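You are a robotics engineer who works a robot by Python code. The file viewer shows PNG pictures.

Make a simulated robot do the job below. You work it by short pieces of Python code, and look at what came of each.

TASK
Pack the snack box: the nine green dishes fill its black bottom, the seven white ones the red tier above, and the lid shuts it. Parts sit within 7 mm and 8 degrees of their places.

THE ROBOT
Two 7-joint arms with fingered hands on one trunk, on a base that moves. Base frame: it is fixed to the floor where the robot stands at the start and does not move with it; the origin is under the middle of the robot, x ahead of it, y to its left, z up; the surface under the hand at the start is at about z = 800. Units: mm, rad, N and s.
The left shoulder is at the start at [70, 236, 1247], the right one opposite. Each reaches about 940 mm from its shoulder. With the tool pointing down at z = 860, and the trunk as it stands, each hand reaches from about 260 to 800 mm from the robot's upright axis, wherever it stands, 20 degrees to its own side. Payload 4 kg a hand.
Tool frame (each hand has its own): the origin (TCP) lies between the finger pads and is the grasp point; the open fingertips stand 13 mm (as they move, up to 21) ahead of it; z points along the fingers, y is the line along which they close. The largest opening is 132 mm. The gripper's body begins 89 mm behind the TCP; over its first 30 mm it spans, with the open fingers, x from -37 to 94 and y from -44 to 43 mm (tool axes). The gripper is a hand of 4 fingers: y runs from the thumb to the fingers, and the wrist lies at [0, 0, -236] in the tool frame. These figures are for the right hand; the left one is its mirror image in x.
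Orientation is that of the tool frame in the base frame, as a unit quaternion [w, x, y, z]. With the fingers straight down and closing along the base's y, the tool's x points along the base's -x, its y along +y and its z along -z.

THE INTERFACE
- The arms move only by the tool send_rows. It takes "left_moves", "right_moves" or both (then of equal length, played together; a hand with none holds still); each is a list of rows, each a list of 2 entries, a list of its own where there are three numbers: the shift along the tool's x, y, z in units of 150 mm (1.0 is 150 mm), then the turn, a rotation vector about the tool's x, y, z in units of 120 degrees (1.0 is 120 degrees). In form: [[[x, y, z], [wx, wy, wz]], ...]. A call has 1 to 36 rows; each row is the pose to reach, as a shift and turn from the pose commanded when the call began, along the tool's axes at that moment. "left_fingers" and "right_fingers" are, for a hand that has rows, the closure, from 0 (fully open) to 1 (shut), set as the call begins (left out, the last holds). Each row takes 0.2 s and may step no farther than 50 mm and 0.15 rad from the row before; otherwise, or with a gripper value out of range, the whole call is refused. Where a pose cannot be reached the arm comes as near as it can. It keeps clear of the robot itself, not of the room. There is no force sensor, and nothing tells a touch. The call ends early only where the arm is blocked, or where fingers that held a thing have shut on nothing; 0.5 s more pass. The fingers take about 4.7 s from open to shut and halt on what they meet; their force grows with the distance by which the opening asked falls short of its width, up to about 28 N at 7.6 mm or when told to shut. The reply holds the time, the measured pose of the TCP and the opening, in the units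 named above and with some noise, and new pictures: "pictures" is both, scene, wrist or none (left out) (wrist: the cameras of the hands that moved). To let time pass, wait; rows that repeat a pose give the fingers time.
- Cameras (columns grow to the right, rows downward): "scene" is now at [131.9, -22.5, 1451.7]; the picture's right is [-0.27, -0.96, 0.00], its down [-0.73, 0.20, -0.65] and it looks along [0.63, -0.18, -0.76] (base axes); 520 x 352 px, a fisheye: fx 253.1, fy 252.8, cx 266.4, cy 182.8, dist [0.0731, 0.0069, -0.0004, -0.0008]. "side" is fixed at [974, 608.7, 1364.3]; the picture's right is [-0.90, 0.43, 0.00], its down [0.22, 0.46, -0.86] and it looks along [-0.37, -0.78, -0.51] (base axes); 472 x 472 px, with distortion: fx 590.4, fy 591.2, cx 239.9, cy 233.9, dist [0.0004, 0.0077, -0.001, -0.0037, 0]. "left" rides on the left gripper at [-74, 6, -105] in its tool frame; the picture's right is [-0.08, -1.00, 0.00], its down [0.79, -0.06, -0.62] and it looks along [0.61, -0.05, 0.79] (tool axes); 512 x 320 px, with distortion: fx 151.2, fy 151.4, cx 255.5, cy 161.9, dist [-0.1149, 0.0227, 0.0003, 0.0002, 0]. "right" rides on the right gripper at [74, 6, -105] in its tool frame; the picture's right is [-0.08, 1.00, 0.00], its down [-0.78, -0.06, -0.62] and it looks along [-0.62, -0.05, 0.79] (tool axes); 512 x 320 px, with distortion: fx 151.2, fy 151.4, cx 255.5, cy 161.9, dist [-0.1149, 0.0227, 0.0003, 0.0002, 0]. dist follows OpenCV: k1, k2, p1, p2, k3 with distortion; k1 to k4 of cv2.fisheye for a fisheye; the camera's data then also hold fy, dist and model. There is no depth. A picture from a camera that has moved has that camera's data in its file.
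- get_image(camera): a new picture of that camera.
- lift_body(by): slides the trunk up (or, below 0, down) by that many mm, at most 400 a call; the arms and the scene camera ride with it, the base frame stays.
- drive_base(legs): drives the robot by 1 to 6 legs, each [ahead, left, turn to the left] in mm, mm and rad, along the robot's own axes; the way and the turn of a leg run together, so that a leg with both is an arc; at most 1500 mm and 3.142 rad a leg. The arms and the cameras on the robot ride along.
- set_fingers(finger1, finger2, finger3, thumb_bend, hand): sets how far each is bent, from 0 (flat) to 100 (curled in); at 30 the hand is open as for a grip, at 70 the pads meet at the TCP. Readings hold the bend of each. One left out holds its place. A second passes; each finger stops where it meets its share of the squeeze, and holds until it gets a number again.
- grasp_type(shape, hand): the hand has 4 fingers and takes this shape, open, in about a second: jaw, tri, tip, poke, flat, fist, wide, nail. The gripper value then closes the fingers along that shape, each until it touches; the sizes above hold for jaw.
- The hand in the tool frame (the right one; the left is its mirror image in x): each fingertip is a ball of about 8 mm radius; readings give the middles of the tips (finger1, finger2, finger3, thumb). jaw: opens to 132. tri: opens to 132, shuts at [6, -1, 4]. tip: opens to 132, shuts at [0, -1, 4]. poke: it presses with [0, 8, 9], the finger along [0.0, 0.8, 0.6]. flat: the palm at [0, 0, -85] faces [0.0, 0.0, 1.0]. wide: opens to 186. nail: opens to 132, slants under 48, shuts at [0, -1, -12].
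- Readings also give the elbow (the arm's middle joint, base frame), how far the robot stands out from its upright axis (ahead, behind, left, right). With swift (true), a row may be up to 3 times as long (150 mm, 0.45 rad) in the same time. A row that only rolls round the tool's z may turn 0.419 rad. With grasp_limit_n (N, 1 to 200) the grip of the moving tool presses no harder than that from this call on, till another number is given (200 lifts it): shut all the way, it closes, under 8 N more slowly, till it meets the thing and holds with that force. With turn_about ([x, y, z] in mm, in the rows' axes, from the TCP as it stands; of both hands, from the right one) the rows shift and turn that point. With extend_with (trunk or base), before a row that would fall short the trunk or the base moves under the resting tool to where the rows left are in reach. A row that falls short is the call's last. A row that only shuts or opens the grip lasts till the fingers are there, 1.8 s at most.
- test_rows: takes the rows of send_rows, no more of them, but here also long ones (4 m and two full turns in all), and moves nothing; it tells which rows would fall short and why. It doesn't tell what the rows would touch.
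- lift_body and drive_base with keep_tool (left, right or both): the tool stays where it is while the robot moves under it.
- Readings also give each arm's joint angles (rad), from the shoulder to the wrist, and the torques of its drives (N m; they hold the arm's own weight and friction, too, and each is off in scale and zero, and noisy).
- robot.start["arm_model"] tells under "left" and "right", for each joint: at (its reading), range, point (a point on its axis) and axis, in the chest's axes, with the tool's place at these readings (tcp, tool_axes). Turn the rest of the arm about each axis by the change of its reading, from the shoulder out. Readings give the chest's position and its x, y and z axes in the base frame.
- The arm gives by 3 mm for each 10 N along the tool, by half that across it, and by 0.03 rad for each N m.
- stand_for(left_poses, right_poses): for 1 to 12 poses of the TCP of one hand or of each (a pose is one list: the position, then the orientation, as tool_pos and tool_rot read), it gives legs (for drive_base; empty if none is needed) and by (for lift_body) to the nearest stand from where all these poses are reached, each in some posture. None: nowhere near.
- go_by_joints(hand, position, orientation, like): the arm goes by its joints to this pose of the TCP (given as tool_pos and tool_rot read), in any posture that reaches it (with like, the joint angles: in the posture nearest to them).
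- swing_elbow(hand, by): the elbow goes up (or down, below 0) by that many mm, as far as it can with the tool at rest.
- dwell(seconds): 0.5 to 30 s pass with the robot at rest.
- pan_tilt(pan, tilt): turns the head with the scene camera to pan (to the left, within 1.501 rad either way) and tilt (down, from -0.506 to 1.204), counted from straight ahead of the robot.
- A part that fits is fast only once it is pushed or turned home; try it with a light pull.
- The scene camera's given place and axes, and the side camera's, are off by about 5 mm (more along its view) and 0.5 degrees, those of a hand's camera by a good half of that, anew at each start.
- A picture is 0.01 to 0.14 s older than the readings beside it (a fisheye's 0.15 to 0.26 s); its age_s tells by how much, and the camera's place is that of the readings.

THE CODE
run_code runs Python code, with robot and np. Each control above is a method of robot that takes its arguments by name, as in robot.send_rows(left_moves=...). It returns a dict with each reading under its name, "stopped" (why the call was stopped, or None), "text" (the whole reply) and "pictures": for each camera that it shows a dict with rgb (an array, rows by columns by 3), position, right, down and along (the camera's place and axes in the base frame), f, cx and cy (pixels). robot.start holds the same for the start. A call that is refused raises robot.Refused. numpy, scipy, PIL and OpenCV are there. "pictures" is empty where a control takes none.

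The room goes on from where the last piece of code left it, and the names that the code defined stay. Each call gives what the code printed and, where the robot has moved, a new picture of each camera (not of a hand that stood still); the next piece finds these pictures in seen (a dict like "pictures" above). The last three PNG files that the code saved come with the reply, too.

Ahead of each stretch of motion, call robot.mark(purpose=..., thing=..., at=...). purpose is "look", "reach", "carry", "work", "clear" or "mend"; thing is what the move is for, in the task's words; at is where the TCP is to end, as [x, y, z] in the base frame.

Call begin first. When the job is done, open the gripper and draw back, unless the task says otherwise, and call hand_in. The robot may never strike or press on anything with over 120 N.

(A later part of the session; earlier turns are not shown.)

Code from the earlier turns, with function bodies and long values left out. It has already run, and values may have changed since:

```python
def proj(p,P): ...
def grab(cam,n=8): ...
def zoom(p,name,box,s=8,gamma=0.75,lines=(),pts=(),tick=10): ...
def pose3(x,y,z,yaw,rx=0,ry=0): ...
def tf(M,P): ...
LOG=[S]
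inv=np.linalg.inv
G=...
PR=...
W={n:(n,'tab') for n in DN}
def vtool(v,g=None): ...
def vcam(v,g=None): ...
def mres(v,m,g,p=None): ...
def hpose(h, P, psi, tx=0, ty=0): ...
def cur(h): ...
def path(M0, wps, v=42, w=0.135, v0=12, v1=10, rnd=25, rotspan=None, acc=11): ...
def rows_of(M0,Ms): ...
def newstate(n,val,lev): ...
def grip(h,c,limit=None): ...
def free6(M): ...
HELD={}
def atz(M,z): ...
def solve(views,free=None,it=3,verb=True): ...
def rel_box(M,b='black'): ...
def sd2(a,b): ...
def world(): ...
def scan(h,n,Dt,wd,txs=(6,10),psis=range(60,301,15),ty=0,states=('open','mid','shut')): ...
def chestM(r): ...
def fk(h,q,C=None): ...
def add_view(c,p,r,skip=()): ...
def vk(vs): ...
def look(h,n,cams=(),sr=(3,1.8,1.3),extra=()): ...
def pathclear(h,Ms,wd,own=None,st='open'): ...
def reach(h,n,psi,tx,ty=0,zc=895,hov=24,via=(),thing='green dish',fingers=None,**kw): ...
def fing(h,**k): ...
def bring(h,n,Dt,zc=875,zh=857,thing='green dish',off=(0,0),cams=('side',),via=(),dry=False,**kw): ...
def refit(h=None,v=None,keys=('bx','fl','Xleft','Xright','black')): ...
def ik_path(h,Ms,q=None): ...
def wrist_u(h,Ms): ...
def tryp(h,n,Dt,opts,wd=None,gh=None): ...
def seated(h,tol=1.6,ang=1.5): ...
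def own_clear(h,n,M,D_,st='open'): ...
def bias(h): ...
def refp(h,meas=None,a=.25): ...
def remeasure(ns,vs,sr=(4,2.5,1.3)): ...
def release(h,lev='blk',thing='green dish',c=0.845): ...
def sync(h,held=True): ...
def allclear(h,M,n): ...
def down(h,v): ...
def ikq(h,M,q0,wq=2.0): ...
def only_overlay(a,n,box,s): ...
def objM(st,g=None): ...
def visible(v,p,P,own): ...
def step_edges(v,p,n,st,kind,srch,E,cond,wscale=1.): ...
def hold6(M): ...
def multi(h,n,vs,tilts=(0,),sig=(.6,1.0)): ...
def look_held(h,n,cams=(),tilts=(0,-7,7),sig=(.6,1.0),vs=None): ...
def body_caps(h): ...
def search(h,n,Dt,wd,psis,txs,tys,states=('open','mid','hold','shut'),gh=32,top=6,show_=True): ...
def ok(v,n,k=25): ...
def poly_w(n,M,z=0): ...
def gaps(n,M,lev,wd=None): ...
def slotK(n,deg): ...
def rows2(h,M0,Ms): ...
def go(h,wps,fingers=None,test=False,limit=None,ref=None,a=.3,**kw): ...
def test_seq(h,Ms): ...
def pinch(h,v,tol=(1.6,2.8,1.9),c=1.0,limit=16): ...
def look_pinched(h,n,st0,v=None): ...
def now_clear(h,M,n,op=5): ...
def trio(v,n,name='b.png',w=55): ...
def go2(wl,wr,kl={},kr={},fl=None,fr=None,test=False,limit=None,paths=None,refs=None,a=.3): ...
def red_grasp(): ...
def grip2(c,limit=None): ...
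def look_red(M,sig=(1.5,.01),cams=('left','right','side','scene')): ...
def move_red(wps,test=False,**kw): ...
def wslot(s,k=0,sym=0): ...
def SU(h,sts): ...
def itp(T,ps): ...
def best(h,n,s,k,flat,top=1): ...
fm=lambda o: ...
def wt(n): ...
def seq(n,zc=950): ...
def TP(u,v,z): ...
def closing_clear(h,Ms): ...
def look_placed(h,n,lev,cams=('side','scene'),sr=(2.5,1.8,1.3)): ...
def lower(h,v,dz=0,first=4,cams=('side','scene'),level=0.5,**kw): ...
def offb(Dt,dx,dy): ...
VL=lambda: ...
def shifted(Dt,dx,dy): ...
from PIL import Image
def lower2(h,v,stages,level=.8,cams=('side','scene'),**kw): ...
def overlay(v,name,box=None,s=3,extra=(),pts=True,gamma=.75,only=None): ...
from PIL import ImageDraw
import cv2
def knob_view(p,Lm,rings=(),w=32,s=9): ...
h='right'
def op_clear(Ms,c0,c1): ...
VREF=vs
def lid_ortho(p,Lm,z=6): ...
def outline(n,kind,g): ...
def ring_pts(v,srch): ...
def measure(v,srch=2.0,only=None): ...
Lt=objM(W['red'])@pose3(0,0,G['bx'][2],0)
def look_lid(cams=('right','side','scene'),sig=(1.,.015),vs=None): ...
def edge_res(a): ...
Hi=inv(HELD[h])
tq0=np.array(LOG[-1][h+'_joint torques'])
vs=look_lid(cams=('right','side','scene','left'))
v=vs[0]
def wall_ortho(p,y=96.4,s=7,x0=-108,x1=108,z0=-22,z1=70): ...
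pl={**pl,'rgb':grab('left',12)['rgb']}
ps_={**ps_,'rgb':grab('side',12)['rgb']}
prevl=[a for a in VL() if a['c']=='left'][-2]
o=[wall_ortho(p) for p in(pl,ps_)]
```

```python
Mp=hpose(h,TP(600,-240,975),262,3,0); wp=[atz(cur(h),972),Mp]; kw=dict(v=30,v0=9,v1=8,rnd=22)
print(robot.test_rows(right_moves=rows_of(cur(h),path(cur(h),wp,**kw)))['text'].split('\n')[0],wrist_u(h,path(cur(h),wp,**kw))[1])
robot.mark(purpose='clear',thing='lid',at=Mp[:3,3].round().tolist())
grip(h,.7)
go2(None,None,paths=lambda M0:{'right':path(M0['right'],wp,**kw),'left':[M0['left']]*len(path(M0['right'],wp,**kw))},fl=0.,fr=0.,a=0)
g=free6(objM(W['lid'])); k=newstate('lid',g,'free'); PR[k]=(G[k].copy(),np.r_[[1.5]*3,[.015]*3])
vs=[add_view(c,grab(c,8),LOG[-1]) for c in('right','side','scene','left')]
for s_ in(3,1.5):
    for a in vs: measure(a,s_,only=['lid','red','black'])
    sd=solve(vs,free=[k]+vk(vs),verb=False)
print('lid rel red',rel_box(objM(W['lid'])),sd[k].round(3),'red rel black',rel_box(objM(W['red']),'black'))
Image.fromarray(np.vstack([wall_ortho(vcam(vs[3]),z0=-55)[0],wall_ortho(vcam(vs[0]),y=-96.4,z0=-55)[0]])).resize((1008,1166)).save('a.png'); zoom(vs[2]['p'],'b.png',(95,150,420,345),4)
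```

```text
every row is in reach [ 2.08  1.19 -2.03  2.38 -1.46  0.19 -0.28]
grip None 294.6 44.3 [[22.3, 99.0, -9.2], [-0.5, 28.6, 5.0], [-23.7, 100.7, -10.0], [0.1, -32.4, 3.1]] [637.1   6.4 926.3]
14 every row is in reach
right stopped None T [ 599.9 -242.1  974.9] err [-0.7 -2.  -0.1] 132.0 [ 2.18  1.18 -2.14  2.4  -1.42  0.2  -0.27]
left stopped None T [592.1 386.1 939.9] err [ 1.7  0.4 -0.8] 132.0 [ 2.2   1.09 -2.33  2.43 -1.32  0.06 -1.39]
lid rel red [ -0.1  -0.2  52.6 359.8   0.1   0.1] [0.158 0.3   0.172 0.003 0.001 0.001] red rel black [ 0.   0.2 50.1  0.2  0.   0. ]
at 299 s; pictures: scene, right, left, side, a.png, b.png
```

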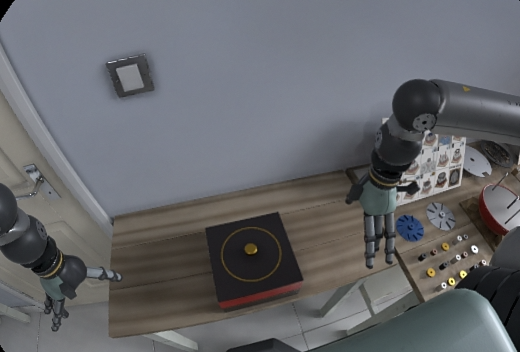

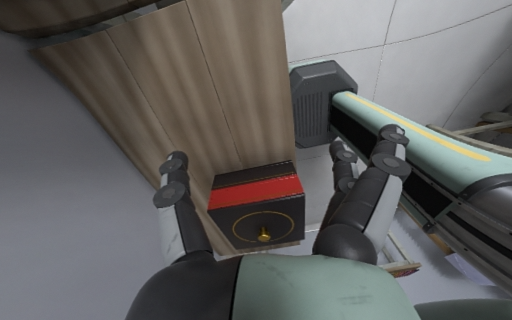

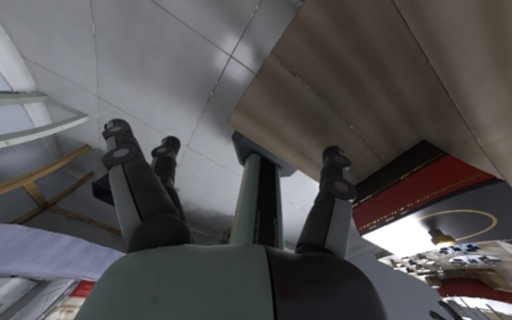

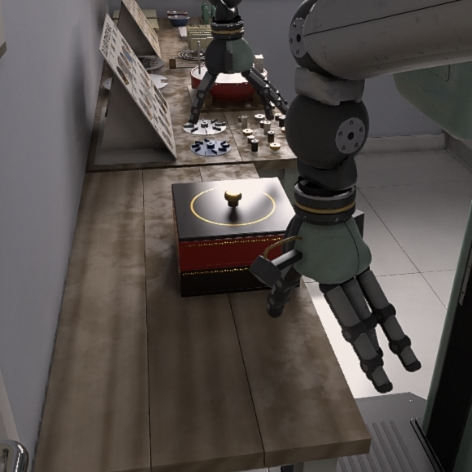

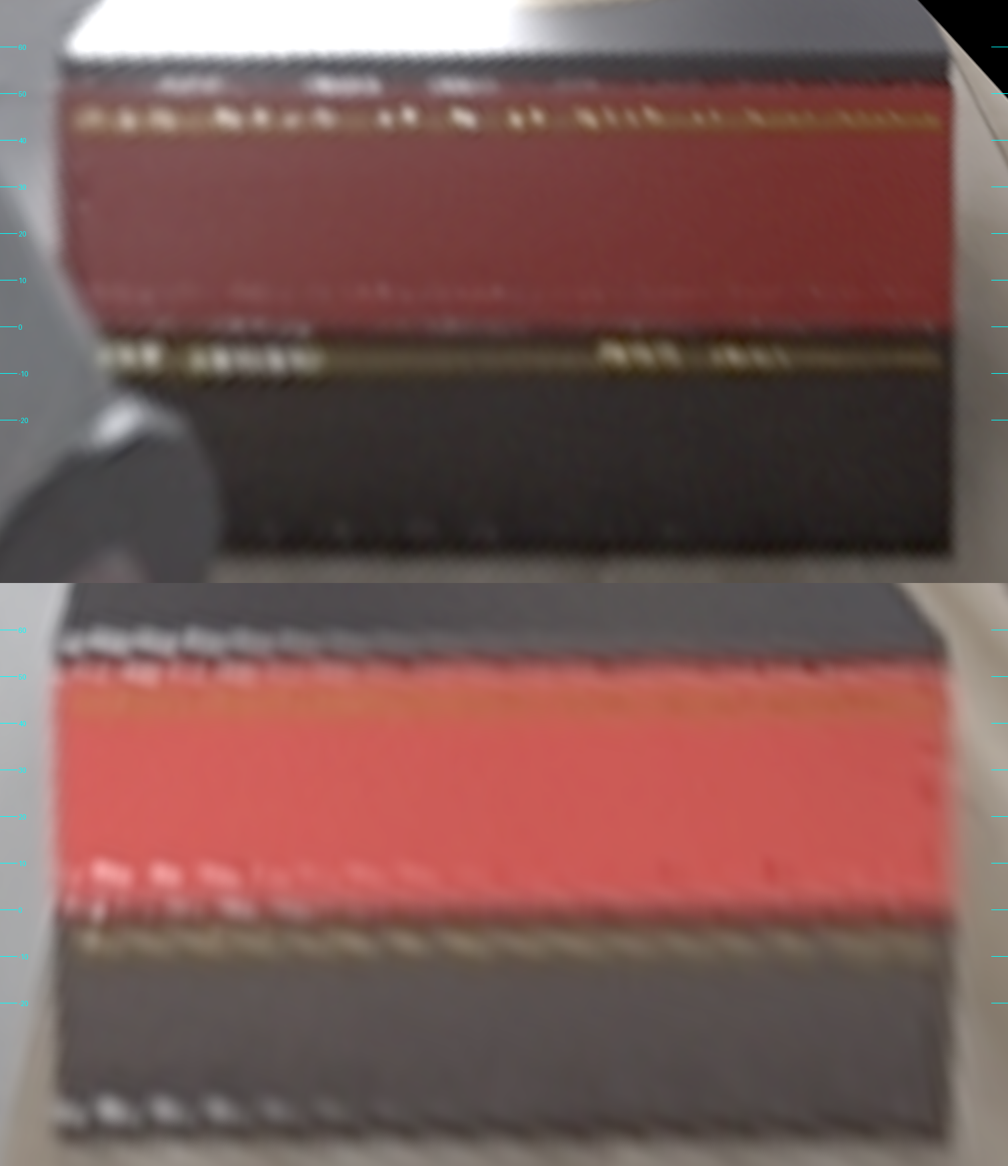

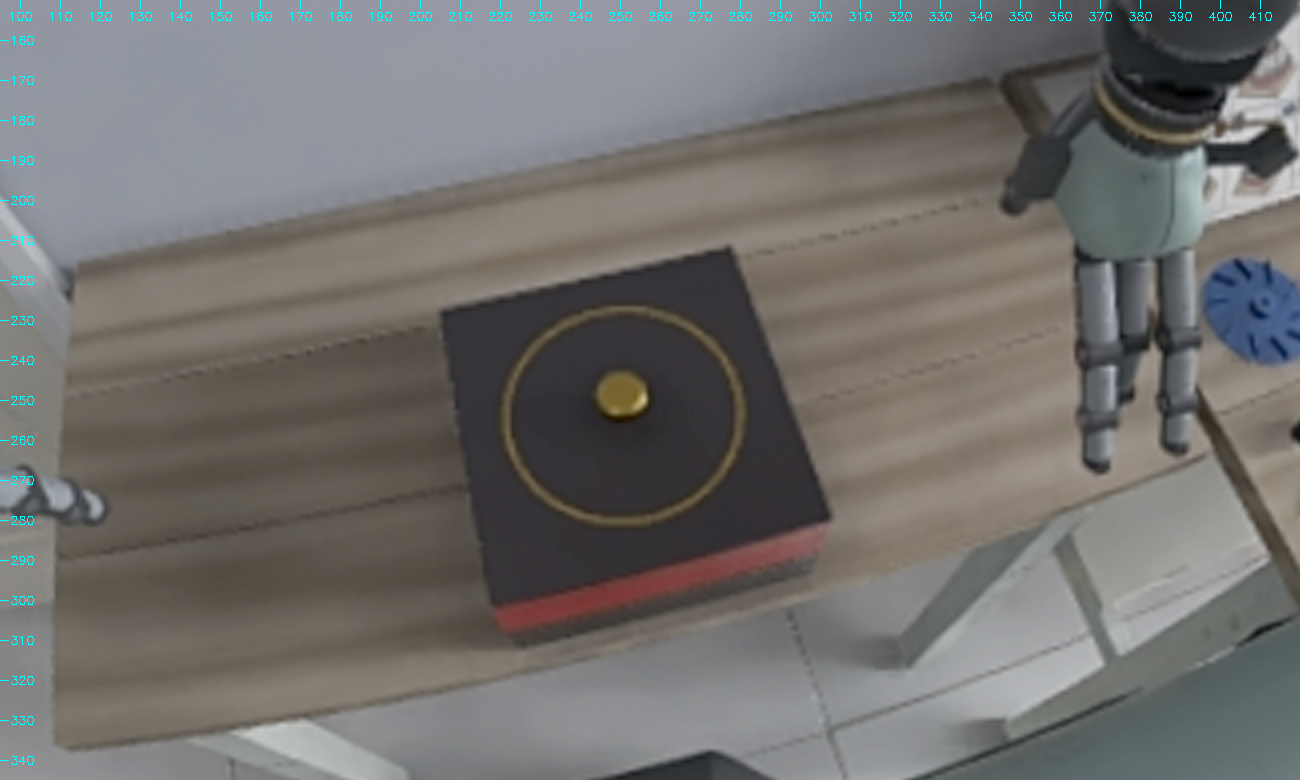

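Request:
hand_in()

```text
Handed in.
```

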